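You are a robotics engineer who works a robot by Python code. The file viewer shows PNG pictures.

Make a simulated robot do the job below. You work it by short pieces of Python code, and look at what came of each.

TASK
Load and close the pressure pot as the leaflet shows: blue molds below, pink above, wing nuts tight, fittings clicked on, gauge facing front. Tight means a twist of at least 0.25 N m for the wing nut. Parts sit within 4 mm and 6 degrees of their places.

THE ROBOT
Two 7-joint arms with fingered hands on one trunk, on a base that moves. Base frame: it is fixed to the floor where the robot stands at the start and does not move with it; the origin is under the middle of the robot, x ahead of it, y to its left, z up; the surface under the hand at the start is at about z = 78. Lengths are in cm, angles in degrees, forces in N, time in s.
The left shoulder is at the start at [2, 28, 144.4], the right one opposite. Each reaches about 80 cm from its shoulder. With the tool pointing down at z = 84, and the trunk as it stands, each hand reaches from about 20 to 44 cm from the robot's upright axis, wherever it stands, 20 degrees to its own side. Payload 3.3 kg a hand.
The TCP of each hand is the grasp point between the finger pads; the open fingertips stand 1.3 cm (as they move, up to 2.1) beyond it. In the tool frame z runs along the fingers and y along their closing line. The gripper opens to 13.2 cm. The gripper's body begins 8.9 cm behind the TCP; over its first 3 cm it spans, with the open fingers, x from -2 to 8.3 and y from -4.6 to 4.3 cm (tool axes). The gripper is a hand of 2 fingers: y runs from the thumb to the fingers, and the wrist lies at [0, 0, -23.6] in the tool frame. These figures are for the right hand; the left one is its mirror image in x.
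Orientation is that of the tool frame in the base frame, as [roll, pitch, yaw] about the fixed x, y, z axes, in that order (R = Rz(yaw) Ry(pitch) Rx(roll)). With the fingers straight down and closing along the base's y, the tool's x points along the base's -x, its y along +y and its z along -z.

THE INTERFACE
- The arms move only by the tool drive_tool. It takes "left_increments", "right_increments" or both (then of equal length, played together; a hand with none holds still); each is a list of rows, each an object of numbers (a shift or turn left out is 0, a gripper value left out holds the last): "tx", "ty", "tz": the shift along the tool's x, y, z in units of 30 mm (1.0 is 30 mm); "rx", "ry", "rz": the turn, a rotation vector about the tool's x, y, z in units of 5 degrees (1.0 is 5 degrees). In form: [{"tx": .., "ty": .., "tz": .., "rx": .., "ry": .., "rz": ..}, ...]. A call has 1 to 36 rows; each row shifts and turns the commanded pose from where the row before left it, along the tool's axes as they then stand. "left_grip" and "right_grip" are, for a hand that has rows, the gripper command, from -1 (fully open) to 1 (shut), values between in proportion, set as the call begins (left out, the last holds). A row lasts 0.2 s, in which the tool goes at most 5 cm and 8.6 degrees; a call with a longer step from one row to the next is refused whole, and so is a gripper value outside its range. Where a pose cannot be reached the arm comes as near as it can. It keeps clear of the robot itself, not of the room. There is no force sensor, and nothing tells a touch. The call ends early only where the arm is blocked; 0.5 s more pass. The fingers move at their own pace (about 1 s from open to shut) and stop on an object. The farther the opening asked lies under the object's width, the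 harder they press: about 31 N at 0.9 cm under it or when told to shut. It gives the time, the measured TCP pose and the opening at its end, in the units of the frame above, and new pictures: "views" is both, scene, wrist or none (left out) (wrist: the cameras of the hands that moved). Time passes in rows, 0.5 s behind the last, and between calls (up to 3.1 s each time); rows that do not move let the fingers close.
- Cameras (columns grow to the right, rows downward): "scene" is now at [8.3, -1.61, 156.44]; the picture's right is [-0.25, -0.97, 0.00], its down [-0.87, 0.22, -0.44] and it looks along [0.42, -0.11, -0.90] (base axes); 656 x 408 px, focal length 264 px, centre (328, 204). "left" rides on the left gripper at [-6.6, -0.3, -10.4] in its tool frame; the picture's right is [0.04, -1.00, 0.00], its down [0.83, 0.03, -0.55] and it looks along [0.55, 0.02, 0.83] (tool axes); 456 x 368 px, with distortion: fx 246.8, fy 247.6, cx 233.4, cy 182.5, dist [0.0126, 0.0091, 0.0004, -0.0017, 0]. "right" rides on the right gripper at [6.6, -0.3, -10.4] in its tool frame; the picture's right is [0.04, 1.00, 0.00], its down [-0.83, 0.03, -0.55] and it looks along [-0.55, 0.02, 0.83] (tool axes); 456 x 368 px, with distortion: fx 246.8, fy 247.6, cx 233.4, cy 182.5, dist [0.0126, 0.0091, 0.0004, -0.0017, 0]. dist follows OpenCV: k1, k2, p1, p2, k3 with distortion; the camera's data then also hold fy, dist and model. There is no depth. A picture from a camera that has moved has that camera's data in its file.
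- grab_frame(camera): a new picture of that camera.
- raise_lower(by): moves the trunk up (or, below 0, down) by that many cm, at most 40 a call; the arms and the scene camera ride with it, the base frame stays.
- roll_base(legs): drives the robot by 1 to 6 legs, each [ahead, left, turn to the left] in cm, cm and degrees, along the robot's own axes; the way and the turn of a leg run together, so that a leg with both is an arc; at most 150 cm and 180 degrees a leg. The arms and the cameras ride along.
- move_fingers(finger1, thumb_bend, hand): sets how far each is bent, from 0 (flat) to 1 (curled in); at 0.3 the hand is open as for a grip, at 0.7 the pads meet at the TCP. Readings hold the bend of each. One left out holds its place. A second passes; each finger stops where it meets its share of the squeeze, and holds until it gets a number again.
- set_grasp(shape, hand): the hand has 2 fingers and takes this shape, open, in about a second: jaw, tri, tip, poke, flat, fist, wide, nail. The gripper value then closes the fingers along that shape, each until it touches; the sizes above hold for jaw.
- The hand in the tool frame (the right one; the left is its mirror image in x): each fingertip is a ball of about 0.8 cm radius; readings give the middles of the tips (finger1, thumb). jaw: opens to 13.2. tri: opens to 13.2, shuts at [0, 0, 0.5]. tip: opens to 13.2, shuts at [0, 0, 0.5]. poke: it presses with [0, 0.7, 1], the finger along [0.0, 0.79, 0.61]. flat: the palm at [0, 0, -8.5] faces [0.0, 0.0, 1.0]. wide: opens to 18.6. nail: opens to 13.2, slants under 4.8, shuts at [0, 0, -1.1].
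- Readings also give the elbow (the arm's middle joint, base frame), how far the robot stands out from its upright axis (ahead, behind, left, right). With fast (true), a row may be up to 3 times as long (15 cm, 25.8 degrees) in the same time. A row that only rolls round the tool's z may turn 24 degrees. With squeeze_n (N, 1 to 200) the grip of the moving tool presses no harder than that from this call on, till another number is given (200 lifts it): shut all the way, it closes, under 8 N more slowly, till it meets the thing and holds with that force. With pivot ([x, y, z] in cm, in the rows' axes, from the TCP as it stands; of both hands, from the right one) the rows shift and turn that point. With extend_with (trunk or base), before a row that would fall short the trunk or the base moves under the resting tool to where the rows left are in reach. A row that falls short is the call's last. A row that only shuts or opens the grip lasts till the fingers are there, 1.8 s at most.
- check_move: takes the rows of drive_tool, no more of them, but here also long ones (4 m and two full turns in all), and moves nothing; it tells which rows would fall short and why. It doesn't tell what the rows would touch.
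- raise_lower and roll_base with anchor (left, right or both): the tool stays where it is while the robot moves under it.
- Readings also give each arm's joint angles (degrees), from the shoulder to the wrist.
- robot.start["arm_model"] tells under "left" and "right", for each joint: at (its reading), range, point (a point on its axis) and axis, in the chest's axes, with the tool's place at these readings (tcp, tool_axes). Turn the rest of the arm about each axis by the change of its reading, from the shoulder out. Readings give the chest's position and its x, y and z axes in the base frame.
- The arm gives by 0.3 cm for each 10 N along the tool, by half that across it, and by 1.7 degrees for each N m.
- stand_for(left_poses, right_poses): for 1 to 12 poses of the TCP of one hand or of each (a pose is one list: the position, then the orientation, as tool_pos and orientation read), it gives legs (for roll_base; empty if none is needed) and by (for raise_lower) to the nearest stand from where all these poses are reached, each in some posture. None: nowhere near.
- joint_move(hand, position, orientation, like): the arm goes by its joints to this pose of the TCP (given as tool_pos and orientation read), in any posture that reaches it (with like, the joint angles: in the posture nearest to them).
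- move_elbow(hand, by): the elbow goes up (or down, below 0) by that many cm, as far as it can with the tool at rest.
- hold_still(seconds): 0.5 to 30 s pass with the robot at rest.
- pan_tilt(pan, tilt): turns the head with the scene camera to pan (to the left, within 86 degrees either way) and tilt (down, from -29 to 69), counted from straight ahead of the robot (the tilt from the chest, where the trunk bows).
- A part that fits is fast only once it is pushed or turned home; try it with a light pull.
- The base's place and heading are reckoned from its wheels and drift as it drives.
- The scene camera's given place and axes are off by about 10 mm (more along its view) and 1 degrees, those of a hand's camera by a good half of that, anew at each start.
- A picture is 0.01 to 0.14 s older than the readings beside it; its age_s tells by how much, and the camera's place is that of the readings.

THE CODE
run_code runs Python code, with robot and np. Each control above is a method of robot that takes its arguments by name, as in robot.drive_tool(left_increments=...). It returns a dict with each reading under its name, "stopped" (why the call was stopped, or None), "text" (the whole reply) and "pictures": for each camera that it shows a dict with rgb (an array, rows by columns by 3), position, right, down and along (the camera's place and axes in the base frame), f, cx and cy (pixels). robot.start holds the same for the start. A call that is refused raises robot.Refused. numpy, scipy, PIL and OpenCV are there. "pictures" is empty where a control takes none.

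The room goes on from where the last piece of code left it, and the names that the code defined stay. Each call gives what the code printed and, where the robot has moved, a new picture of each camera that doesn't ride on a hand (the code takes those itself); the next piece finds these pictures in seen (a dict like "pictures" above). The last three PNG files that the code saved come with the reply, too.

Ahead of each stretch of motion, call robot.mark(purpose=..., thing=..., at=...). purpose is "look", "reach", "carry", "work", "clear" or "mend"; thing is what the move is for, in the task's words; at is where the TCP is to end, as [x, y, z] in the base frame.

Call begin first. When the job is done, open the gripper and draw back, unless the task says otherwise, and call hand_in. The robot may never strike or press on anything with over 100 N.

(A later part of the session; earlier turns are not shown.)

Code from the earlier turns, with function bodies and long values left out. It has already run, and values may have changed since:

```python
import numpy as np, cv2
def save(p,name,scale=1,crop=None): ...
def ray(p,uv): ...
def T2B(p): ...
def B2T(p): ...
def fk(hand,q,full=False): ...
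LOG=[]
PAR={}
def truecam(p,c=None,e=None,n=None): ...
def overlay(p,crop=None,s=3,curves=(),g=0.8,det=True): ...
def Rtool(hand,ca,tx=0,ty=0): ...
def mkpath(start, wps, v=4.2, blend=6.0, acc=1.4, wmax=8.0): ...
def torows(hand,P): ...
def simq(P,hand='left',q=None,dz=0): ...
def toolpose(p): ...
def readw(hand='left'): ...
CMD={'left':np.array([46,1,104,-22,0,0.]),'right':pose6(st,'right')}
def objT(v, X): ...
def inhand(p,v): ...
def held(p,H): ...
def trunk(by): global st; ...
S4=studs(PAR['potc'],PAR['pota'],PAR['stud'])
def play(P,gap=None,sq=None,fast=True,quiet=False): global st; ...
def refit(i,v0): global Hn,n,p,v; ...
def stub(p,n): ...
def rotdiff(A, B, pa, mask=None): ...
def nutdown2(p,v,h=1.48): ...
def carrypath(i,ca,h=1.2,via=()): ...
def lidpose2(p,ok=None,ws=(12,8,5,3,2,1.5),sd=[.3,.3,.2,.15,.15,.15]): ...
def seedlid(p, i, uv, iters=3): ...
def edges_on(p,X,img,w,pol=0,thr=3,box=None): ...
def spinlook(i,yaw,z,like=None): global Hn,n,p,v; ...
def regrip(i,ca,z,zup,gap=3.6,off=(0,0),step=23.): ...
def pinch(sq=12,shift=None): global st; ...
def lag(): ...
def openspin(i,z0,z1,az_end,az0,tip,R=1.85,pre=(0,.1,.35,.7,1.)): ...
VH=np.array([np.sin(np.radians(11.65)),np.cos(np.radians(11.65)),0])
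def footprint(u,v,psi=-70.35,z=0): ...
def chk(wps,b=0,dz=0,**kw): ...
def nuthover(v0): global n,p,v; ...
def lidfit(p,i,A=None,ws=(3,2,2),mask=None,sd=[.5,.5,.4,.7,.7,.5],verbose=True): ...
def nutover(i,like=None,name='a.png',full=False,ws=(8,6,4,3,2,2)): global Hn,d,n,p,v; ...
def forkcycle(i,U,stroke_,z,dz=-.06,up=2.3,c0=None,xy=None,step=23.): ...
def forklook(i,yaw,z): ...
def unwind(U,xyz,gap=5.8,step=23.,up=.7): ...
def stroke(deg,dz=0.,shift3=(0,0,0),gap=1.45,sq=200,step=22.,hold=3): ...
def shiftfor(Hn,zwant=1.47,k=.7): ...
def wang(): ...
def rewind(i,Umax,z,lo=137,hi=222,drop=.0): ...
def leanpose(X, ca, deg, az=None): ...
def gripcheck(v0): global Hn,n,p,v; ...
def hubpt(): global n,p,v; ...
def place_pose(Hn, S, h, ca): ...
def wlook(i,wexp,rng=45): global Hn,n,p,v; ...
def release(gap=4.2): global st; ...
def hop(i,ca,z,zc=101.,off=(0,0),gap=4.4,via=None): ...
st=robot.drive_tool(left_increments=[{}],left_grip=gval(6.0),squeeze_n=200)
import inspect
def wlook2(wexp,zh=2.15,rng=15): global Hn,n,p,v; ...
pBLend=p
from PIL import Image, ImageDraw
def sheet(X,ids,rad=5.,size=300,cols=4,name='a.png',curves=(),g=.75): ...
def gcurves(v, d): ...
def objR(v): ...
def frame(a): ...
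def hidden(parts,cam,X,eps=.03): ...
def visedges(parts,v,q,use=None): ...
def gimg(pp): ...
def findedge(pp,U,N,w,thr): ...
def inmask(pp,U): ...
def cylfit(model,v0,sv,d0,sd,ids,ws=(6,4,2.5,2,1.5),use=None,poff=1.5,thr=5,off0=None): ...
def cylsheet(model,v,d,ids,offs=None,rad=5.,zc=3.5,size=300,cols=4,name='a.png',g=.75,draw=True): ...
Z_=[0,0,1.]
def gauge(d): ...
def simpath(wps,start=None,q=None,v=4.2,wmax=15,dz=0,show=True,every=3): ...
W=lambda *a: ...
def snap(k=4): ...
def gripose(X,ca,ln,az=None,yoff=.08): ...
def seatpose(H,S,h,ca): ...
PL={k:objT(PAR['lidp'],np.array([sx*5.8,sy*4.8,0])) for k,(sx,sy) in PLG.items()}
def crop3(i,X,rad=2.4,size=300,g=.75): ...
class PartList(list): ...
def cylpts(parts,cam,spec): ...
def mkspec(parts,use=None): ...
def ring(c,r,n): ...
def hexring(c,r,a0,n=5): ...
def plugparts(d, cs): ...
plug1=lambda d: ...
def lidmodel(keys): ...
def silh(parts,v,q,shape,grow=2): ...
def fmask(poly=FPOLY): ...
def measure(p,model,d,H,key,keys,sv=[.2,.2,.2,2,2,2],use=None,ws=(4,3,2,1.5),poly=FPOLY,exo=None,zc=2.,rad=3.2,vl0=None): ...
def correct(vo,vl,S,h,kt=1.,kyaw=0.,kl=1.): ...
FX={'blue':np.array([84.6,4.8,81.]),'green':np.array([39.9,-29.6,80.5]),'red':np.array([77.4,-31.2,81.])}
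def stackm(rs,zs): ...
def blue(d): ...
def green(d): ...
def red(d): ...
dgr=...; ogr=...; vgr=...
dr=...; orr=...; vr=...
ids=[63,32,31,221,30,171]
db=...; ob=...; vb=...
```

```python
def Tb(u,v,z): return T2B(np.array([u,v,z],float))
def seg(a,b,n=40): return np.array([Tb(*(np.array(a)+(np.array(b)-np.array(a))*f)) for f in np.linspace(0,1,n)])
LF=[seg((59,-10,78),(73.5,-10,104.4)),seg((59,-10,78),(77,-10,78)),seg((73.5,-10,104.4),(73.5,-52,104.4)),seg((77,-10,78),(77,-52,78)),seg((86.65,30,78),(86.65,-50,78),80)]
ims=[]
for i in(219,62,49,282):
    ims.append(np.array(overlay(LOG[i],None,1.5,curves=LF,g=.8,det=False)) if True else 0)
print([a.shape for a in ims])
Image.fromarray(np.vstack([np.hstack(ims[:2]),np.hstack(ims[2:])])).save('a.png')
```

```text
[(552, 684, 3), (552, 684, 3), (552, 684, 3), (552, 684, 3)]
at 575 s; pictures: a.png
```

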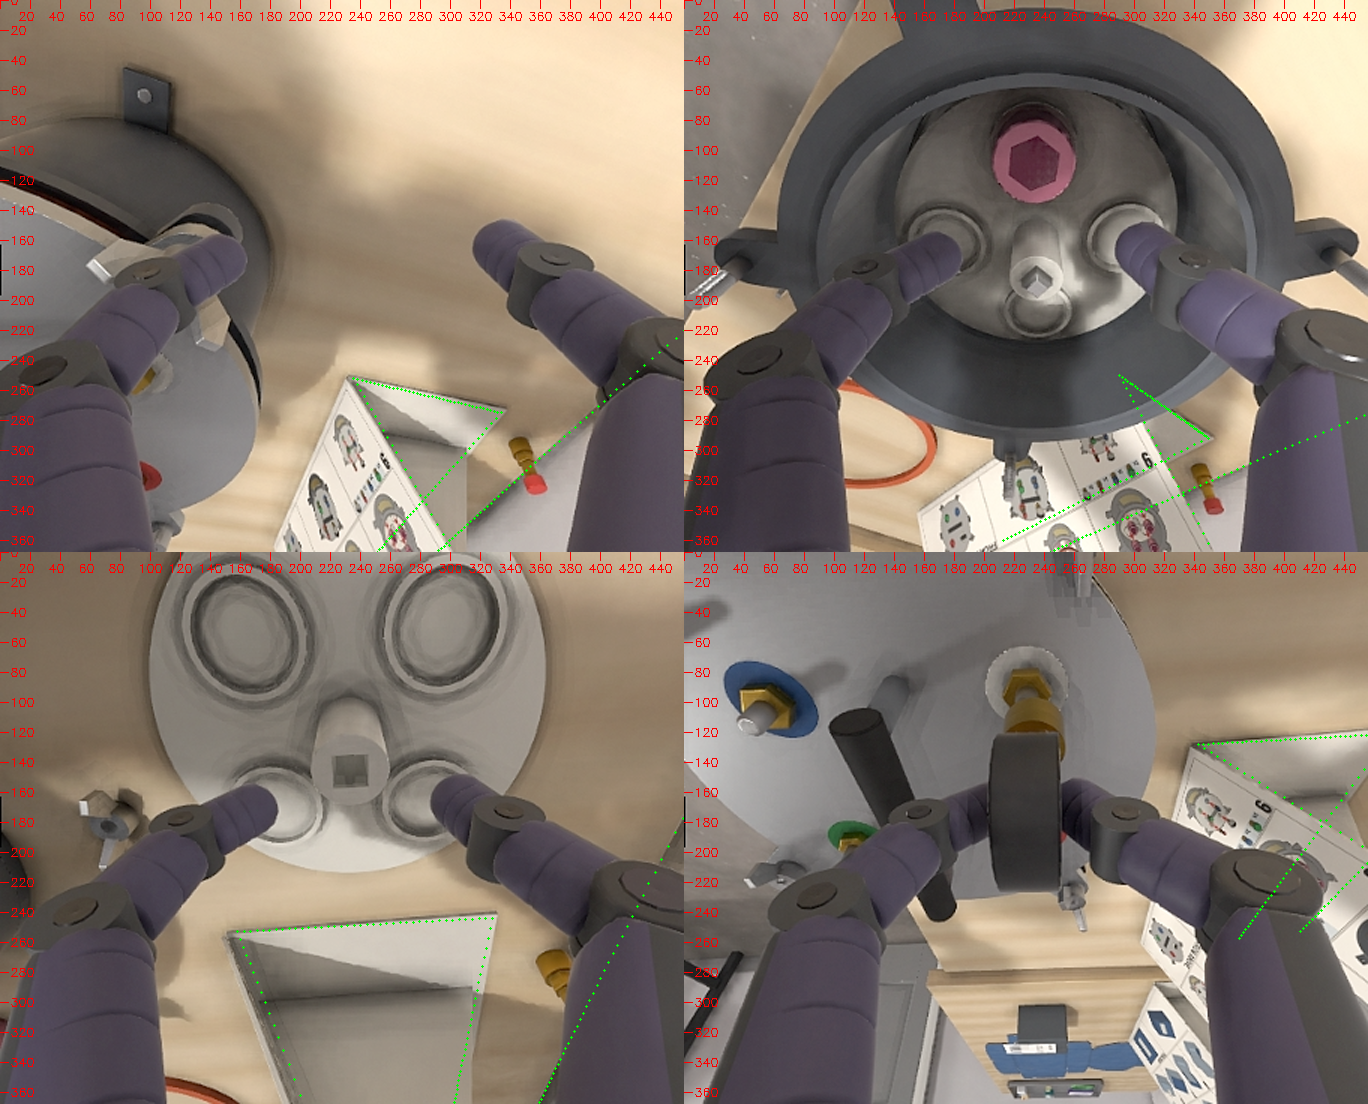

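```python
print(fk('left',np.array(st['left_joint angles']),True)); print(st['chest position'],st['chest axes'],st['robot x, y, heading'] if 'robot x, y, heading' in st else None)
pp=LOG[268] ; print(pp['id'],pp.get('gap'))
# finger joints from the last picture at the back-left nut (gap 5.0)
q=truecam(pBLend); P_,R_=toolpose(pBLend)
for nm,uv,x in(('tipL',(165,171),0),('dipL',(118,178),-1.1),('pipL',(47,240),-1.6),('dipR',(341,173),-1.1),('pipR',(436,226),-1.6)):
    o=(q['position']-P_)@R_; d=ray(q,np.array(uv,float))@R_; X=o+d*(x-o[0])/d[0]; print(nm,X)
```

```text
(array([ 32.51,  29.51, -47.07]), array([[ 0.92, -0.35,  0.2 ],
       [-0.33, -0.94, -0.11],
       [ 0.22,  0.04, -0.97]]), [array([ 1.41, 21.31,  0.11]), array([ 1.41, 27.92,  0.12]), array([ 6.29, 34.91, -1.77]), array([19.38, 49.62, -7.76]), array([ 28.99,  35.18, -17.72]), array([ 27.87,  32.21, -24.05]), array([ 28.95,  31.58, -29.4 ])], [array([ 0., -1., -0.]), array([ 0.36, -0.  ,  0.93]), array([-0.56, -0.8 ,  0.22]), array([-0.57,  0.18, -0.8 ]), array([-0.73, -0.56,  0.39]), array([-0.66,  0.71, -0.22]), array([-0.2 ,  0.11,  0.97])])
[9.39, 23.75, 146.57] [[0.1441, -0.9896, -0.0035], [0.9896, 0.1441, -0.0014], [0.0019, -0.0033, 1.0]] [8.83, 24.22, -81.7]
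268 None
tipL [0.   3.37 0.6 ]
dipL [-1.1   4.41 -1.64]
pipL [-1.6   4.62 -5.18]
dipR [-1.1  -3.81 -1.9 ]
pipR [-1.6  -4.74 -5.17]
('u', 'v', 'psi', 'z', 'a', 'f', 'l', 'c', 'x', 'y', 'C', 'a_', 'b_', 'X') (u, v, psi=-70.35, z=0)
at 575 s; pictures: none, as the robot has not moved
```

```python
def handspheres(gap=4.):
    y=gap/2+.85; S=[]
    for s in(-1,1):
        Pn=np.array([[0,s*y,.5,.85],[0,s*(y*.85+1.3),-1.8,1.15],[0,s*(y*.5+3.),-5.2,1.6],[0,s*3.2,-10,1.9]])
        for a,b in zip(Pn[:-1],Pn[1:]): S+=list(np.linspace(a,b,4))
    S+=[[-6.6,0,-10.6,2.2],[-6.6,1,-11,2.],[-6.6,-1,-11,2.],[-4,0,-13,2.2],[0,2.2,-11.5,2.6],[0,-2.2,-11.5,2.6],[0,0,-14,4.3],[0,0,-17,4.3],[0,0,-20,4.5],[0,0,-23.6,5.]]
    return np.array(S,float)
def obst(X,r):
    T=np.array([B2T(x) for x in X]); u,v,z=T.T; D={}
    a=np.array([58.8,78.]); b=np.array([73.9,104.7]); t=np.clip((np.c_[u,z]-a)@(b-a)/((b-a)@(b-a)),0,1); d2=np.linalg.norm(np.c_[u,z]-a-t[:,None]*(b-a),axis=1); dv=np.maximum(0,np.maximum(v+9.5,-52-v)); D['leaf']=np.hypot(d2,dv)-r-.3
    D['wall']=88.5-u-r; D['table']=np.where(u>18,z-78-r,99)
    rr=np.hypot(X[:,0]-36.55,X[:,1]+8.3); D['pot']=np.hypot(np.maximum(rr-12.4,0),np.maximum(z-93,0))-r
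    D['nut']=np.min([np.hypot(np.maximum(np.hypot(X[:,0]-s[0],X[:,1]-s[1])-2.35,0),np.maximum(np.abs(z-93.2)-2.4,0)) for s in S4],0)-r
    o,R=objR(PAR['lidp']); Lc=(X-o)@R; D['bar']=np.sqrt(Lc[:,0]**2+np.maximum(np.abs(Lc[:,1])-6.2,0)**2+np.maximum(Lc[:,2]-4.48,0)**2)-.9-r
    D['gauge']=np.sqrt(np.maximum(np.abs(Lc[:,0]-5.8)-.9,0)**2+np.maximum(np.hypot(Lc[:,1]-4.8,Lc[:,2]-5.62)-2.4,0)**2)-r
    for k,h,rad in DONE: D[k]=np.hypot(np.maximum(np.hypot(X[:,0]-PL[k][0],X[:,1]-PL[k][1])-rad,0),np.maximum(z-93.65-h,0))-r
    return D
DONE=[]
def clear(P,Q,b=0,dz=0,gap=4.,obj=None,verbose=True):
    HS=handspheres(gap); C=np.array(st['chest position'])+b*VH+[0,0,dz]; A=np.array(st['chest axes']).T; out={}
    for k,(w,q) in enumerate(zip(P,Q[:,4:11])):
        R=Rtool('left',*w[3:]); X=w[:3]+HS[:,:3]@R.T; pts=[C+A@x for x in fk('left',q,True)[2]]
        Xa=np.r_[np.linspace(pts[1],pts[3],6),np.linspace(pts[3],pts[5],7)]; ra=np.r_[[6.5]*6,np.linspace(6,5,7)]
        G=[('hand',X,HS[:,3]),('arm',Xa,ra)]
        if obj is not None: G.append(('obj',w[:3]+(obj[0]+np.outer([.7,2,3.5],obj[1][:,2]))@R.T,np.array([1.3,1.2,1.5])))
        for nm,XX,r in G:
            for o,d in obst(XX,r).items():
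                if d.min()<out.get((nm,o),(99,))[0]: out[nm,o]=(d.min(),k)
    L_=sorted(out.items(),key=lambda a:a[1][0])
    if verbose: print('   clear:',[(a+'-'+o,round(float(d),1),k) for (a,o),(d,k) in L_ if d<5])
    return out
def simb(wps,start,b=0,dz=0,q=None,gap=4.,obj=None,every=3,v=4.2,wmax=15,blend=3,show=True):
    P=mkpath(start,wps,v=v,blend=blend,wmax=wmax); Ps=P.copy(); Ps[:,:3]-=b*VH; Q=simq(Ps,q=q,dz=dz)
    if show: print(np.round(np.c_[P[:,:4],Q[:,4:12],Q[:,13:16]+b*VH][list(range(0,len(P)-1,every))+[-1]],0))
    clear(P,Q,b,dz,gap,obj); return P,Q
print(VH,CMD['left'])
c=CMD['left'].copy()
gb=gripose(objT(vb,np.array([0,0,3.4])),160,22); pb=gripose(PL['blue']+[0,0,.7+3.4],168.5,22); print(gb,pb)
dz=-14
up=np.r_[gb[:3]+[-6,2,8+14],gb[3:]]
P1,Q1=simb([c+[0,.8,4,0,0,0],np.r_[52,1,106,100,-12,-3],up],c,gap=4.4)
P2,Q2=simb([gb+[0,0,3,0,0,0],gb,gb+[0,0,4,0,0,0],np.r_[60,10,95,gb[3:]],np.r_[40,8,102,pb[3:]],pb+[0,0,4,0,0,0],pb],up+[0,0,dz,0,0,0],dz=dz,q=Q1[-1,4:11],gap=2.6)
```

```text
[0.2  0.98 0.  ] [ 43.36  -4.49  99.09  78.24 -11.95   4.87]
[ 84.31   4.74  81.74 160.    -7.52 -20.67] [ 31.64  -2.29  97.47 168.5   -4.39 -21.56]
[[  43.   -4.   99.   78.   68.   53. -107.  108.  -47.  -27.   26.    0.   61.   12.  139.]
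 [  46.   -2.  104.   85.   75.   61. -106.  120.  -57.  -27.   39.    0.   63.   14.  142.]
 [  57.    2.  106.  111.   77.   77. -106.  121.  -60.  -28.   51.    0.   66.   22.  144.]
 [  68.    5.  105.  137.   75.   85. -107.  108.  -53.  -26.   56.    0.   66.   26.  144.]
 [  77.    7.  104.  158.   73.   87. -108.   93.  -45.  -22.   63.    0.   66.   27.  144.]
 [  78.    7.  104.  160.   72.   87. -109.   91.  -44.  -22.   64.    0.   66.   27.  144.]]
   clear: [('hand-gauge', 1.2, 0), ('hand-bar', 1.4, 0), ('hand-nut', 4.2, 0), ('hand-pot', 4.6, 0)]
[[  78.    7.   90.  160.   72.   87. -109.   91.  -44.  -22.   64.    0.   66.   27.  130.]
 [  84.    5.   85.  160.   64.   74. -112.   64.  -33.   -7.   59.    0.   66.   21.  127.]
 [  78.    6.   88.  160.   69.   84. -109.   89.  -41.  -22.   65.    0.   66.   25.  130.]
 [  67.    9.   92.  160.   73.   88. -105.  121.  -63.  -39.   91.    0.   66.   27.  131.]
 [  55.   10.   97.  162.  105.   54. -144.  141.  -75.  -35.  149.    2.   62.   11.  135.]
 [  44.    8.  101.  167.  119.   23. -144.  141.  -60.   -9.  169.    5.   51.    3.  144.]
 [  34.    1.  102.  168.  106.   10. -116.  118.  -81.    7.  169.    4.   44.   -1.  139.]
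 [  32.   -2.   97.  168.   98.    1. -118.  105.  -81.    2.  169.    3.   39.   -3.  135.]]
   clear: [('hand-nut', 3.0, 21), ('hand-pot', 3.2, 21), ('hand-bar', 3.6, 18), ('hand-table', 4.7, 4)]
at 575 s; pictures: none, as the robot has not moved
```

```python
ln=15; dz=-12
gb=gripose(objT(vb,np.array([0,0,3.4])),150,ln); pb=gripose(PL['blue']+[0,0,.7+3.4],122,ln); print(gb,pb)
pre=gb+np.r_[-Rtool('left',*gb[3:])[:,2]*3.2,0,0,0]; up=pre-[0,0,dz,0,0,0]; print(up)
P1,Q1=simb([c+[0,.8,4,0,0,0],np.r_[52,1,104.5,95,-12,-1],up],c,gap=4.4)
P2,Q2=simb([gb],pre,dz=dz,q=Q1[-1,4:11],gap=4.4)
s=gb-[0,0,dz,0,0,0]
P3,Q3=simb([np.r_[60,10,98,140,gb[4:]],np.r_[40,8,102,pb[3:]],pb+[.6,2,4,0,0,0],pb+[0,0,2.3,0,0,0],pb],s,q=Q2[-1,4:11],gap=2.6)
print(robot.check_move(left_increments=torows('left',P1))['text'])
```

```text
[ 84.38   4.73  81.76 150.    -7.5  -12.99] [ 31.8   -2.26  97.49 122.   -12.72  -7.95]
[ 83.66   5.15  96.85 150.    -7.5  -12.99]
[[  43.   -4.   99.   78.   68.   53. -107.  108.  -47.  -27.   26.    0.   61.   12.  139.]
 [  47.   -2.  104.   85.   74.   62. -106.  119.  -55.  -27.   36.    0.   64.   15.  142.]
 [  58.    2.  103.  105.   73.   78. -107.  114.  -50.  -24.   36.    0.   66.   22.  143.]
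 [  69.    3.  100.  125.   69.   80. -109.   93.  -42.  -13.   37.    0.   66.   24.  143.]
 [  80.    5.   98.  144.   62.   73. -109.   62.  -34.    2.   43.    0.   65.   21.  141.]
 [  84.    5.   97.  150.   58.   68. -109.   49.  -32.    9.   46.    0.   65.   20.  139.]]
   clear: [('hand-gauge', 1.2, 0), ('hand-bar', 1.4, 0), ('hand-nut', 4.2, 0), ('hand-pot', 4.6, 0)]
[[  84.    5.   85.  150.   58.   68. -109.   49.  -32.    9.   46.    0.   65.   20.  127.]
 [  84.    5.   82.  150.   51.   59. -111.   32.  -27.   18.   48.    0.   62.   17.  123.]]
   clear: [('hand-table', 2.4, 3), ('hand-wall', 4.9, 3)]
[[  84.    5.   94.  150.   51.   59. -111.   32.  -27.   18.   48.    0.   62.   17.  135.]
 [  77.    6.   95.  147.   56.   74. -109.   72.  -29.   -7.   51.    0.   65.   22.  140.]
 [  65.    9.   97.  142.   57.   80. -109.  107.  -35.  -32.   60.    0.   66.   25.  142.]
 [  53.    9.   99.  133.   59.   70. -109.  127.  -52.  -51.   81.    0.   65.   20.  139.]
 [  40.    8.  102.  123.   75.   27. -129.  137.  -81.  -53.  141.    0.   52.    3.  138.]
 [  32.   -1.  101.  122.   76.   13. -119.  115.  -76.  -38.  129.    0.   45.   -0.  138.]
 [  32.   -2.   97.  122.   73.   13. -121.  107.  -69.  -39.  120.    0.   45.    0.  137.]]
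   clear: [('hand-bar', 2.3, 17), ('hand-nut', 3.1, 17), ('hand-pot', 3.2, 17)]
every row is in reach
left fingertips at the last pose, as now bent (base frame): [[82.2, 2.3, 96.3], [85.3, 7.7, 96.4]]
at 575 s; pictures: scene
```

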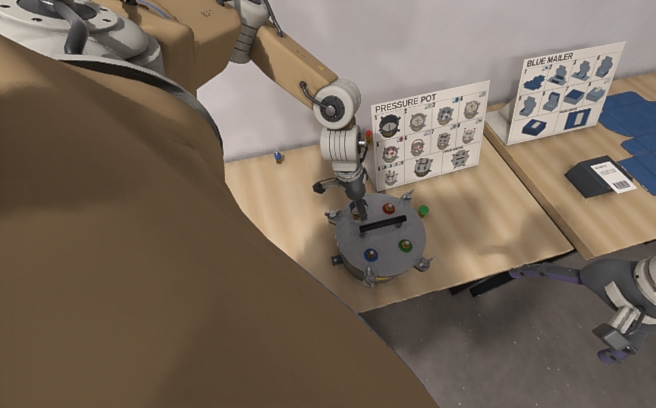

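```python
dz=-14; up=pre-[0,0,dz,0,0,0]; c=CMD['left'].copy()
P1,Q1=simb([c+[0,.9,4.4,0,0,0],np.r_[52,1,105,95,-12,-1],up],c,gap=4.4,blend=2.5,show=False)
r=robot.check_move(left_increments=torows('left',P1))['text']; assert 'every row' in r,r
robot.mark(purpose='reach',thing='blue fitting',at=[float(x) for x in gb[:3]])
play(P1); pb0=snap(2); trunk(dz)
p=snap(); 
v1,d1,o1=cylfit(blue,vb,[.5,.5,.15,.01,.01,.01],db,np.full(5,1e-3),[p['id']],ws=(8,6,4,2,1.5),poff=.01)
P_,R_=toolpose(p); print('pinch point in hand',(objT(v1,np.array([0,0,3.4]))-P_)@R_)
save(overlay(p,None,2,g=.8,det=False,curves=[visedges(blue(db),v1,truecam(p))[1]]),'a.png')
```

```text
clear: [('hand-gauge', 1.2, 0), ('hand-bar', 1.4, 0), ('hand-nut', 4.2, 0), ('hand-pot', 4.6, 0)]
rows 14 t 3.2 stopped None gap 4.46 q7 44.2 read-cmd [ 0.03 -0.13  0.   -0.22 -0.24  0.49]
t=580.0 left [ 83.7    5.1   84.74 149.86  -7.73 -12.74] gap 4.46 tips [[-0.03, 3.09, 0.6], [-0.02, -3.08, 0.53]] q [38.2, 72.4, -67.9, 51.8, -45.8, -1.5, 30.0] elbow [65.04, 22.42, 124.74] chest z 132.83 
   trunk moved -13.669999999999987 chest [9.48, 23.58, 132.83] [[0.144, -0.9895, -0.0073], [0.9896, 0.1441, -0.0024], [0.0034, -0.0069, 1.0]] read-cmd [ 0.   -0.1  -0.11 -0.11 -0.23  0.25] right [5.57, -16.84, 100.79]
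pose [84.4   4.93 77.87 -0.    0.    0.  ] +- [0.02 0.01 0.02 0.01 0.01 0.01] 
 dims [1.28 2.64 4.16 0.44 6.07] 
 offs [-0. -0.] n [136] med 0.5867169127251575
pinch point in hand [-0.27 -0.37  3.56]
at 580 s; pictures: scene, a.png
```

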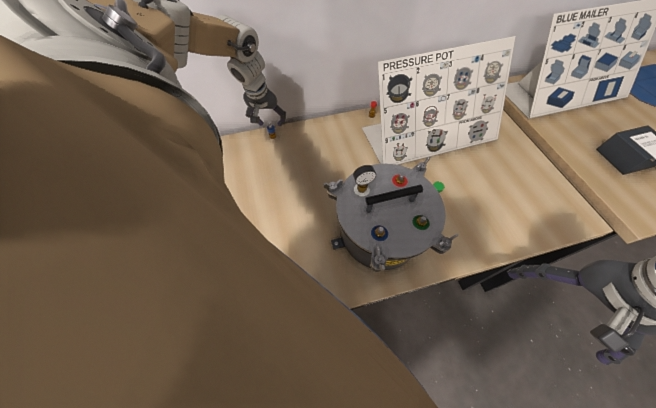

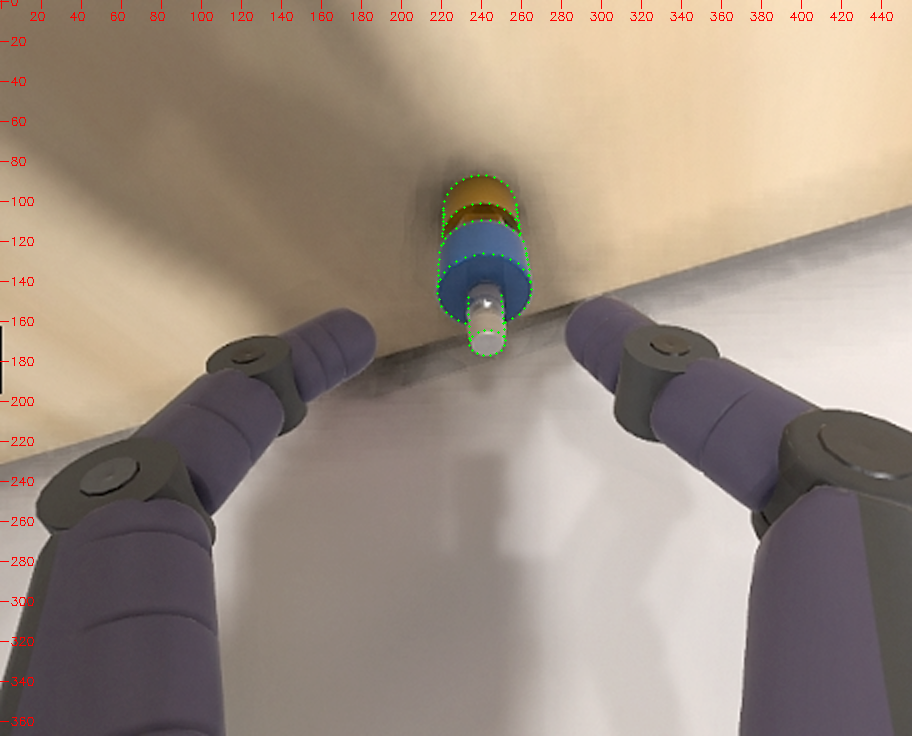

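```python
def topinch(p,v,h,k=1.):
    P_,R_=toolpose(p); o=(objT(v,np.array([0,0,h]))-P_)@R_; e=CMD['left'].copy(); e[:3]+=k*R_@(o-[0,.07,.45]); return e
c0=CMD['left'].copy(); e=topinch(p,v1,3.4); R=Rtool('left',*c0[3:]); dl=(e-c0)[:3]@R
P=np.array([c0+np.r_[R@(dl*[a,a,b]),0,0,0] for a,b in((0,0),(.5,.15),(.9,.5),(1,.85),(1,1))])
play(P,gap=3.8)
p=snap(); v2,d2,o2=cylfit(blue,v1,[.3,.3,.12,.01,.01,.01],db,np.array([.03,.05,.05,.03,.05]),[p['id']],ws=(6,4,2,1.5),poff=.01)
P_,R_=toolpose(p); print('pinch point in hand',(objT(v2,np.array([0,0,3.4]))-P_)@R_,st['left_fingertips'])
cylsheet(blue,v2,d2,[p['id']],size=900,cols=1,rad=4)
```

```text
rows 4 t 1.7 stopped None gap 3.65 q7 24.7 read-cmd [ 0.03 -0.16 -0.15 -0.1  -0.15  0.2 ]
pose [84.44  4.97 77.96  0.   -0.    0.  ] +- [0.02 0.01 0.04 0.01 0.01 0.01] 
 dims [1.29 2.65 4.18 0.43 6.12] 
 offs [-0.  0.] n [133] med 0.4132794927133694
pinch point in hand [0.   0.12 0.42] [[0.03, 2.68, 0.52], [0.01, -2.78, 0.52]]
at 582 s; pictures: scene, a.png
```

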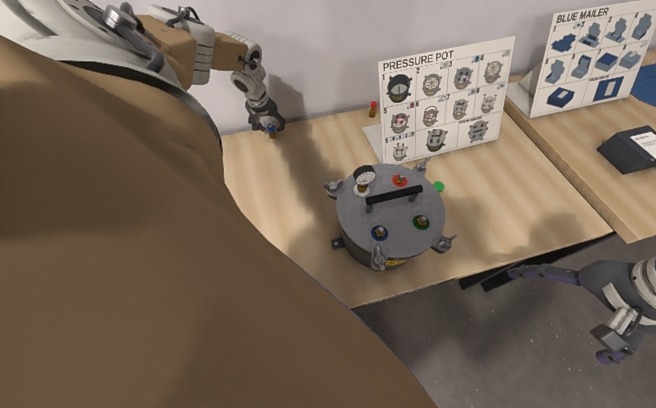

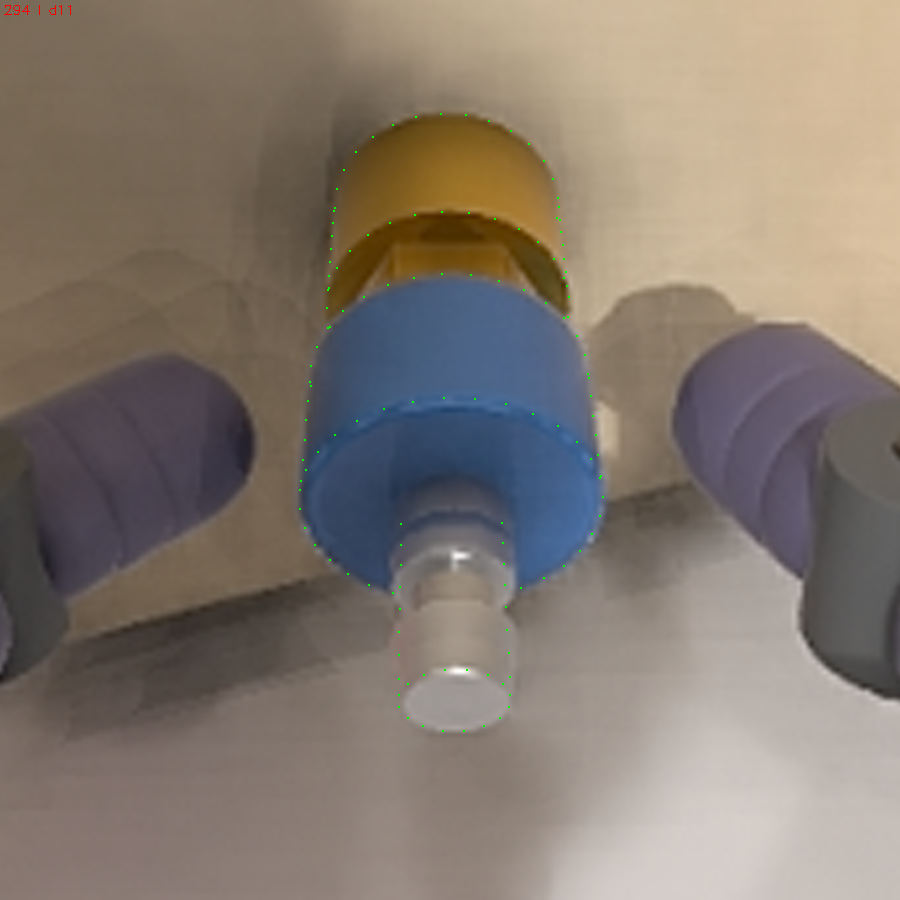

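```python
db=d2.copy(); pinch(200)
p=snap(); p['ex']=None; p.pop('ex')
v3,d3_,o3=cylfit(blue,v2,[.2,.2,.1,.01,2,2],db,np.full(5,1e-3),[p['id']],ws=(4,3,2,1.5),poff=.01)
P_,R_=toolpose(p); print('pinch point in hand',(objT(v3,np.array([0,0,3.4]))-P_)@R_,st['left_fingertips'],readw()-CMD['left'])
cylsheet(blue,v3,db,[p['id']],size=900,cols=1,rad=4)
```

```text
pinch gap 2.09 582.9
pose [84.25  4.91 78.    0.    0.92 -0.6 ] +- [0.01 0.01 0.02 0.01 0.14 0.18] 
 dims [1.29 2.65 4.18 0.43 6.12] 
 offs [-0. -0.] n [135] med 0.4883338719334953
pinch point in hand [-0.02  0.22  0.26] [[0.04, 1.88, 0.55], [-0.03, -1.56, 0.42]] [-0.   -0.18 -0.16 -0.11 -0.23  0.25]
at 583 s; pictures: scene, a.png
```

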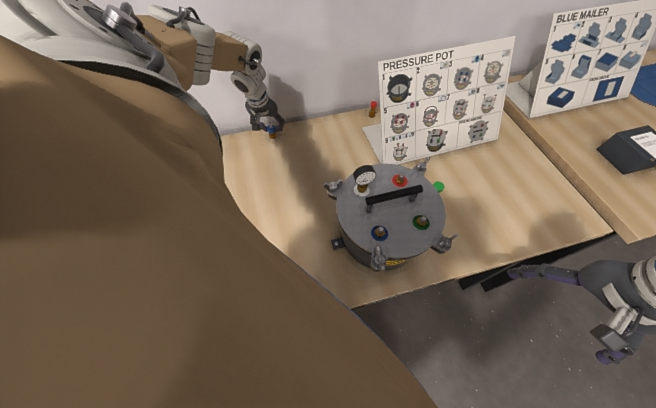

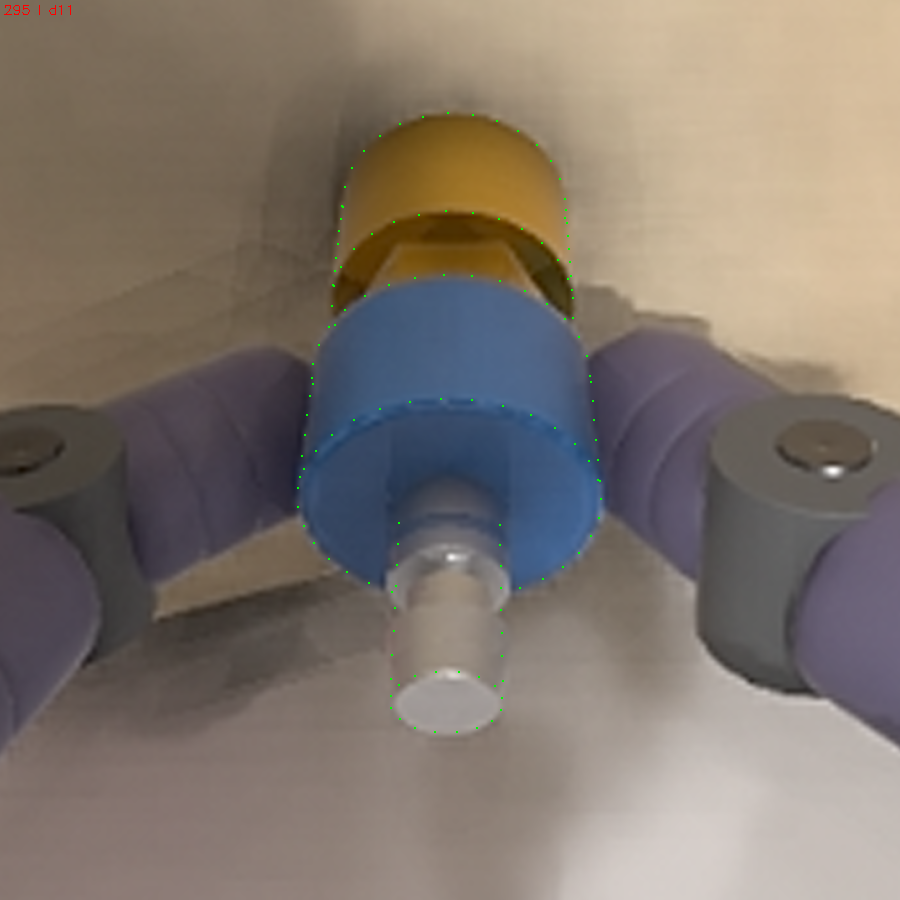

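```python
HB=inhand(p,v3); robot.mark(purpose='carry',thing='blue fitting',at=[31.8,-2.3,97.4])
trunk(14)
p=snap(2); v4,_,_=cylfit(blue,held(p,HB),[.2,.2,.15,.01,3,3],db,np.full(5,1e-3),[p['id']],ws=(4,3,2,1.5),poff=.01)
P_,R_=toolpose(p); print('pinch point in hand',(objT(v4,np.array([0,0,3.4]))-P_)@R_,st['left_fingertips']); HB2=inhand(p,v4); print(HB[0],HB[1][:,2],HB2[0],HB2[1][:,2])
cylsheet(blue,v4,db,[p['id']],size=700,cols=1,rad=4)
```

```text
t=585.3 left [ 84.3    5.06  95.65 149.86  -7.73 -12.74] gap 2.06 tips [[0.04, 1.88, 0.55], [-0.03, -1.56, 0.42]] q [31.8, 63.3, -50.6, 35.2, -48.2, -4.2, 13.8] elbow [63.22, 20.62, 134.79] chest z 146.52 
   trunk moved 13.710000000000008 chest [9.66, 23.81, 146.52] [[0.1441, -0.9896, -0.0033], [0.9896, 0.1441, -0.0026], [0.0031, -0.0029, 1.0]] read-cmd [-0.07 -0.24 -0.12 -0.11 -0.23  0.25] right [5.71, -16.67, 114.68]
pose [84.35  4.85 92.1  -0.05  0.92 -0.65] +- [0.01 0.01 0.02 0.01 0.14 0.17] 
 dims [1.29 2.65 4.18 0.43 6.12] 
 offs [ 0. -0.] n [134] med 0.37482138163023415
pinch point in hand [-0.03  0.23  0.25] [[0.04, 1.88, 0.55], [-0.03, -1.56, 0.42]]
[-0.88  0.15  3.55] [ 0.25  0.02 -0.97] [-0.89  0.15  3.54] [ 0.25  0.02 -0.97]
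at 585 s; pictures: scene, a.png
```

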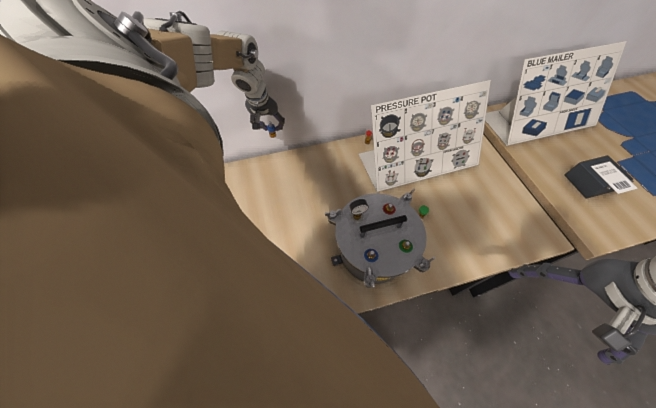

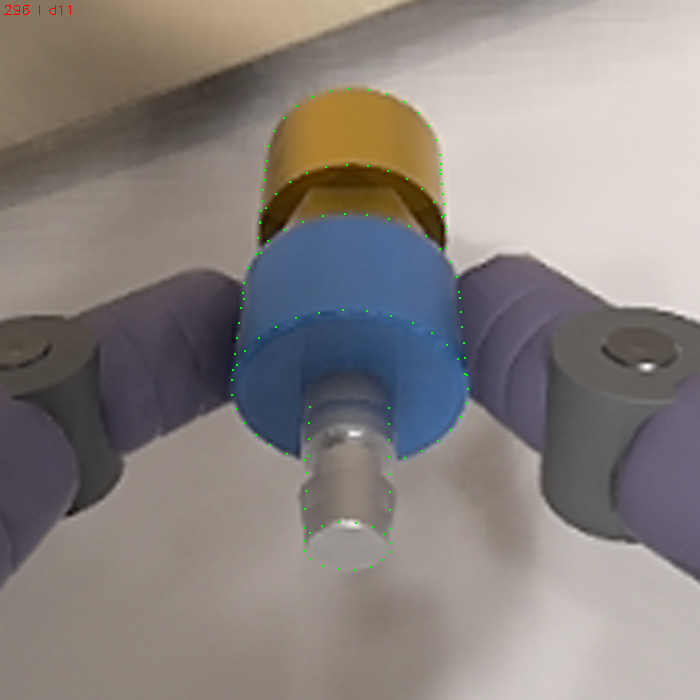

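```python
c=CMD['left'].copy(); g1=place_pose(HB2,PL['blue'],2.8,122.); print(g1)
wps=[np.r_[60,8.5,98.5,138,c[4:]*.6+g1[4:]*.4],np.r_[41,6,101.5,g1[3:]],g1+[.9,1.4,1.6,0,0,0],(g1,1.6)]
P,Q=simb(wps,c,gap=2.0,obj=HB2,every=2,blend=4)
r=robot.check_move(left_increments=torows('left',P))['text']; print(r)
```

```text
[ 31.98  -2.26  99.38 122.   -13.08  -6.59]
[[  84.    5.   96.  150.   33.   62.  -51.   33.  -48.   -5.   13.    0.   63.   20.  135.]
 [  81.    6.   96.  148.   21.   70.  -48.   58.  -46.  -10.   27.    0.   65.   24.  136.]
 [  73.    7.   97.  144.   11.   79.  -49.   87.  -42.  -20.   43.    0.   66.   27.  139.]
 [  65.    8.   98.  140.    8.   81.  -50.  107.  -42.  -32.   53.    0.   66.   28.  140.]
 [  56.    8.   99.  135.   11.   75.  -51.  121.  -53.  -45.   62.    0.   65.   27.  137.]
 [  48.    7.  100.  128.   24.   61.  -60.  129.  -81.  -54.   85.    0.   63.   22.  132.]
 [  40.    5.  101.  122.   69.   36. -115.  132.  -81.  -51.  124.    0.   56.    6.  136.]
 [  34.    0.  101.  122.   72.   21. -113.  120.  -81.  -42.  127.    0.   49.    1.  137.]
 [  32.   -2.   99.  122.   70.   17. -112.  111.  -77.  -41.  120.    0.   47.    1.  136.]]
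   clear: [('obj-pot', 2.1, 16), ('obj-bar', 2.3, 14), ('obj-nut', 2.5, 10), ('hand-bar', 2.7, 16), ('hand-nut', 3.9, 10)]
every row is in reach
left fingertips at the last pose, as now bent (base frame): [[30.4, -3.4, 99.0], [33.4, -1.5, 99.0]]
at 585 s; pictures: scene
```

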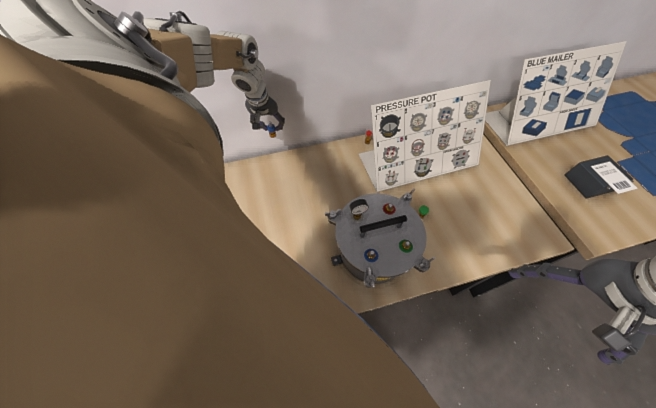

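```python
wps=[np.r_[60,8.,99.2,138,c[4:]*.6+g1[4:]*.4],np.r_[40,6,102.3,g1[3:]],g1+[.5,1.8,1.9,0,0,0],(g1,1.6)]
P,Q=simb(wps,c,gap=2.0,obj=HB2,show=False,blend=4,v=4.0)
r=robot.check_move(left_increments=torows('left',P))['text']; assert 'every row' in r,r
play(P)
p=snap(); vo,vl,S,HB3=measure(p,blue,db,HB2,'blue',['blue','green','red'],sv=[.2,.2,.2,.01,2,2]); print(HB3[0])
save(overlay(p,None,2,g=.8,det=False,curves=[visedges(lidmodel(['blue','green','red'])(None),vl,truecam(p))[1]]),'b.png')
```

```text
clear: [('obj-pot', 2.1, 17), ('obj-nut', 2.7, 11), ('hand-bar', 2.7, 17), ('obj-bar', 3.0, 14), ('hand-nut', 4.2, 17)]
rows 17 t 4.7 stopped None gap 2.04 q7 125.0 read-cmd [-0.13 -0.05  0.08  0.34  0.12  0.13]
pose [ 31.73  -2.36  95.82 -27.7    0.1    0.13] +- [0.01 0.01 0.02 0.01 0.21 0.15] 
 dims [1.29 2.65 4.18 0.43 6.12] 
 offs [-0. -0.] n [137] med 0.46411024764745856
pose [ 36.52  -8.22  93.01 -11.45   0.09  -0.02] +- [0.01 0.   0.03 0.07 0.23 0.13] 
 dims [-0.] 
 offs [-0. -0.] n [128] med 0.4140747693388823
>> foot - plug (world) [-0.06  0.01  2.8 ] along plug axis: lateral [-0.06  0.01 -0.  ] tilt vec deg [ 0.15 -0.01] yaw diff -16.3 read-cmd [-0.13 -0.05  0.08  0.34  0.12  0.13]
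[-1.    0.14  3.55]
at 590 s; pictures: scene, a.png, b.png
```

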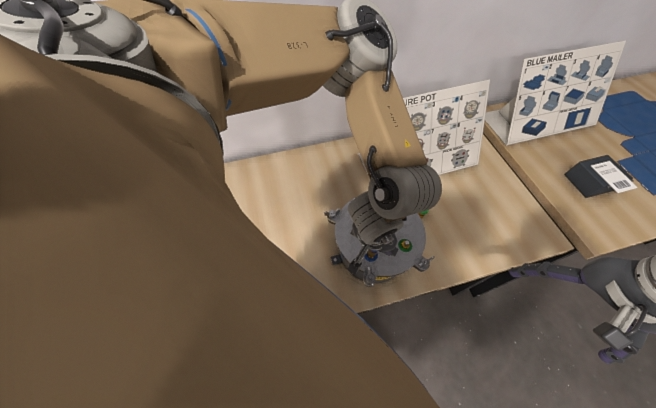

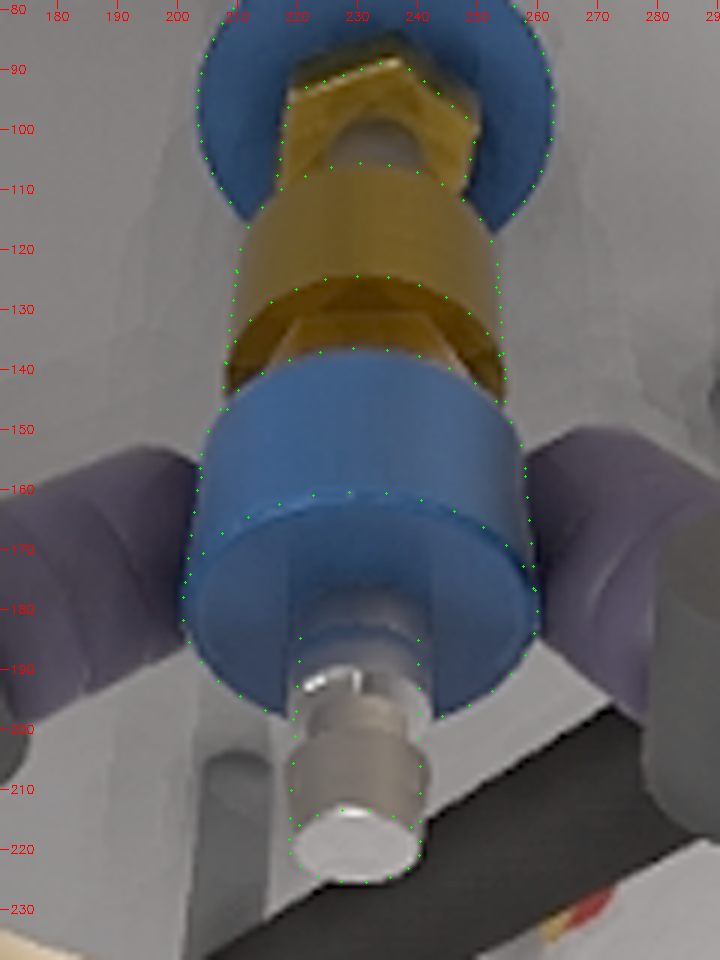

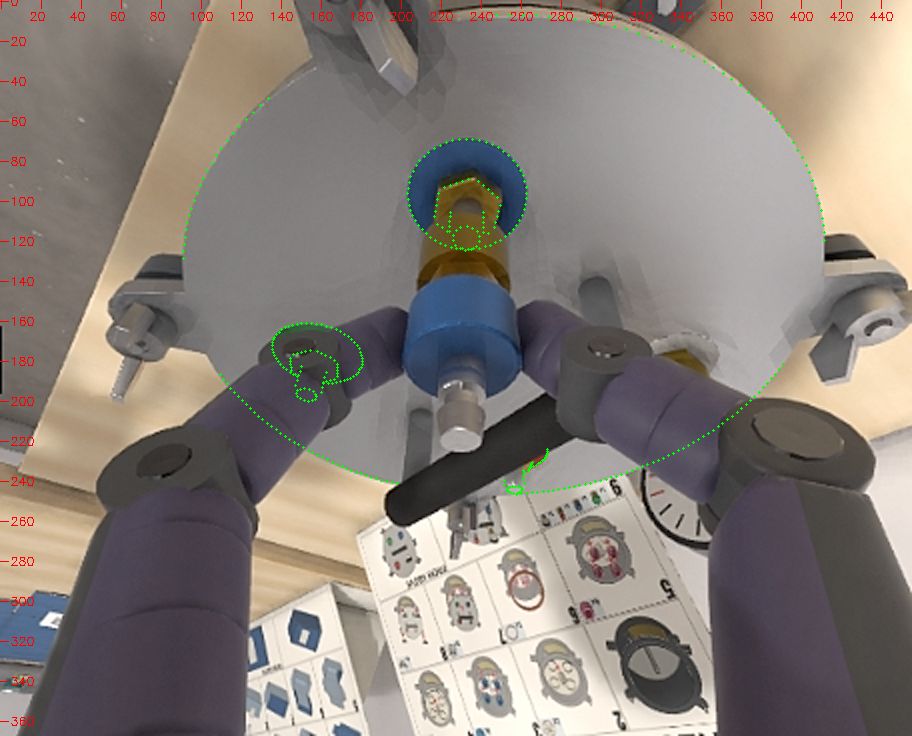

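```python
c0=CMD['left'].copy(); e=correct(vo,vl,S,1.5,kt=0,kl=1); print(e-c0)
play(np.array([c0,c0+(e-c0)*[1,1,.25,1,1,1],c0+(e-c0)*[1,1,.65,1,1,1],e]))
p=snap(3); vo,vl,S,HB3=measure(p,blue,db,HB3,'blue',['blue','green','red'],sv=[.2,.2,.2,.01,2,2],vl0=vl); print(HB3[0])
```

```text
[ 0.06 -0.01 -1.3   0.   -0.   -0.  ]
rows 3 t 0.9 stopped None gap 2.04 q7 122.1 read-cmd [-0.13 -0.12  0.16  0.14  0.18  0.23]
pose [ 31.78  -2.4   94.63 -27.75   0.15   0.16] +- [0.01 0.01 0.02 0.01 0.21 0.15] 
 dims [1.29 2.65 4.18 0.43 6.12] 
 offs [-0. -0.] n [137] med 0.49654944602234574
pose [ 36.54  -8.23  93.02 -11.43   0.14   0.22] +- [0.01 0.   0.05 0.07 0.27 0.2 ] 
 dims [-0.] 
 offs [-0. -0.] n [115] med 0.4938155171865917
>> foot - plug (world) [-0.03 -0.02  1.58] along plug axis: lateral [-0.03 -0.02  0.  ] tilt vec deg [-0.06 -0.01] yaw diff -16.3 read-cmd [-0.13 -0.12  0.16  0.14  0.18  0.23]
[-1.    0.15  3.55]
at 591 s; pictures: scene, a.png
```

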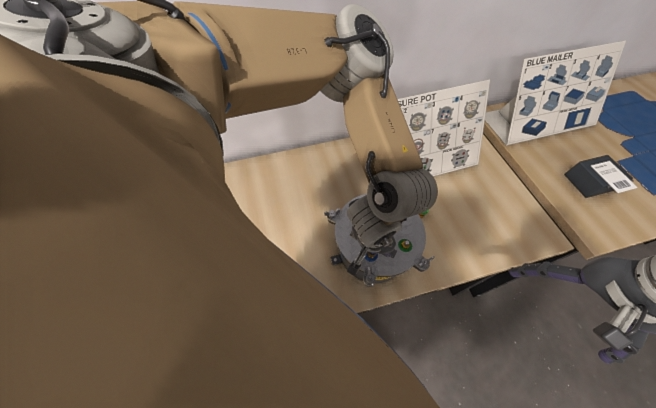

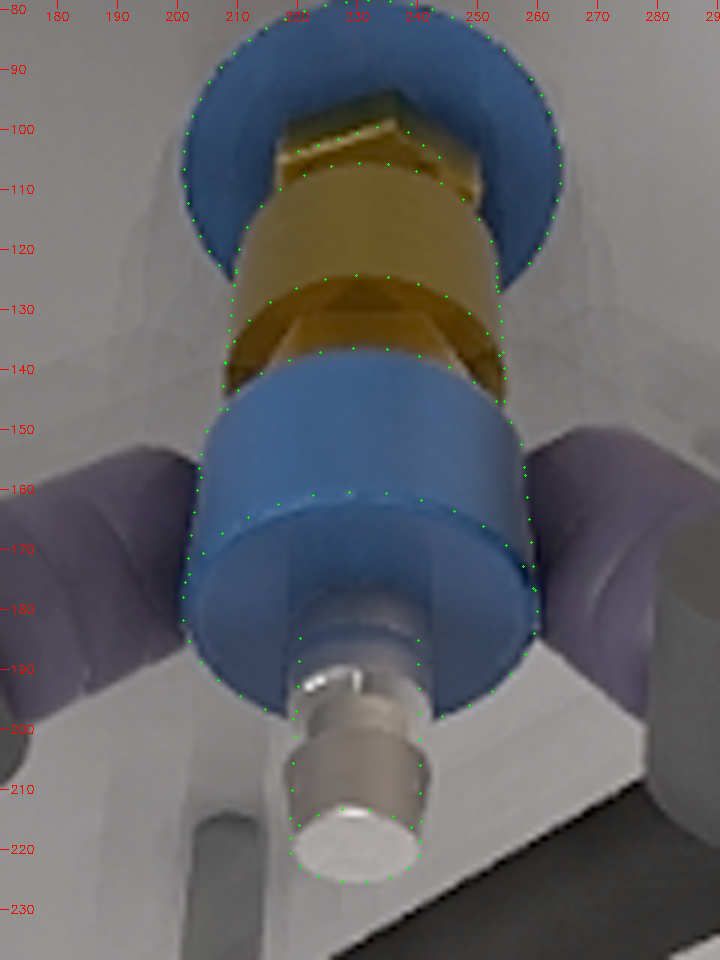

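```python
robot.mark(purpose='work',thing='blue fitting',at=[32.0,-2.3,97.3])
c0=CMD['left'].copy(); e=c0+[.03,.02,-(1.58-.71+.48),0,0,0]
play(np.array([c0+(e-c0)*f for f in(0,.25,.55,.82,1)]))
p=snap(3); vo,vl,S,HB3=measure(p,blue,db,HB3,'blue',['blue','green','red'],sv=[.2,.2,.2,.01,2,2],vl0=vl); print(HB3[0],st['left_fingertips'])
```

```text
rows 4 t 1.0 stopped None gap 2.09 q7 119.5 read-cmd [-0.22 -0.15  0.39  0.14 -0.07  0.07]
pose [ 31.76  -2.44  93.97 -27.69   0.04  -0.05] +- [0.01 0.01 0.02 0.01 0.2  0.14] 
 dims [1.29 2.65 4.18 0.43 6.12] 
 offs [0. 0.] n [137] med 0.46866083117855256
pose [ 36.51  -8.29  93.2  -11.38   0.24   0.2 ] +- [0.01 0.   0.04 0.07 0.26 0.2 ] 
 dims [0.] 
 offs [-0. -0.] n [107] med 0.431430437855069
>> foot - plug (world) [-0.01  0.    0.73] along plug axis: lateral [-0.01  0.01  0.  ] tilt vec deg [-0.25  0.2 ] yaw diff -16.3 read-cmd [-0.22 -0.15  0.39  0.14 -0.07  0.07]
[-1.    0.13  3.44] [[0.07, 1.73, 0.4], [-0.03, -1.56, 0.42]]
at 592 s; pictures: scene, a.png
```

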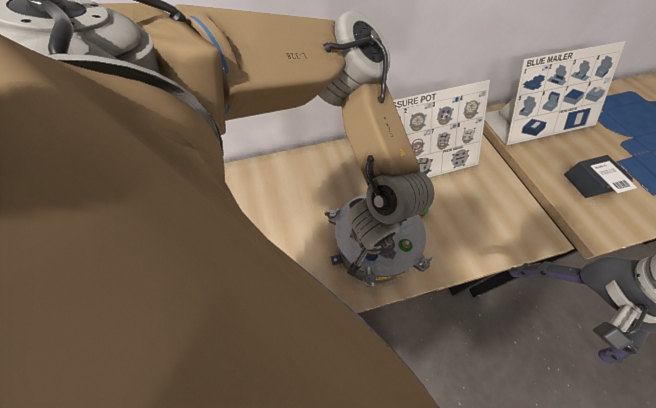

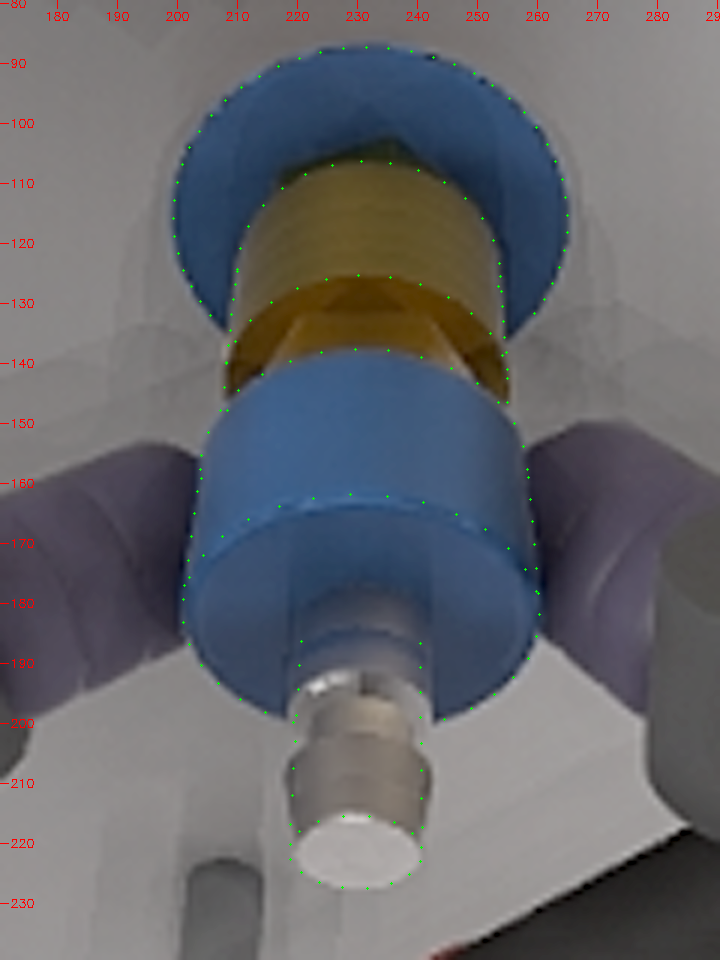

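```python
c0=CMD['left'].copy(); e=c0+[0,0,.80,0,0,0]
play(np.array([c0,c0+(e-c0)*.55,e]))
p=snap(3); vo,vl,S,HB3=measure(p,blue,db,HB3,'blue',['blue','green','red'],sv=[.2,.2,.2,.01,2,2],vl0=vl); print(HB3[0],st['left_fingertips'])
```

```text
rows 2 t 0.7 stopped None gap 2.08 q7 120.1 read-cmd [-0.04 -0.09 -0.16  0.14  0.1   0.18]
pose [ 31.77  -2.35  93.74 -27.77  -0.17   0.25] +- [0.01 0.01 0.02 0.01 0.19 0.14] 
 dims [1.29 2.65 4.18 0.43 6.12] 
 offs [-0.  0.] n [136] med 0.4267949238737462
pose [ 36.5   -8.21  92.95 -11.54   0.36   0.19] +- [0.01 0.   0.04 0.07 0.26 0.19] 
 dims [0.] 
 offs [-0. -0.] n [107] med 0.47595811191677745
>> foot - plug (world) [-0.01 -0.    0.74] along plug axis: lateral [-0.01  0.    0.  ] tilt vec deg [0.06 0.53] yaw diff -16.2 read-cmd [-0.04 -0.09 -0.16  0.14  0.1   0.18]
[-1.02  0.14  3.55] [[0.03, 1.77, 0.42], [-0.03, -1.56, 0.42]]
at 593 s; pictures: scene, a.png
```

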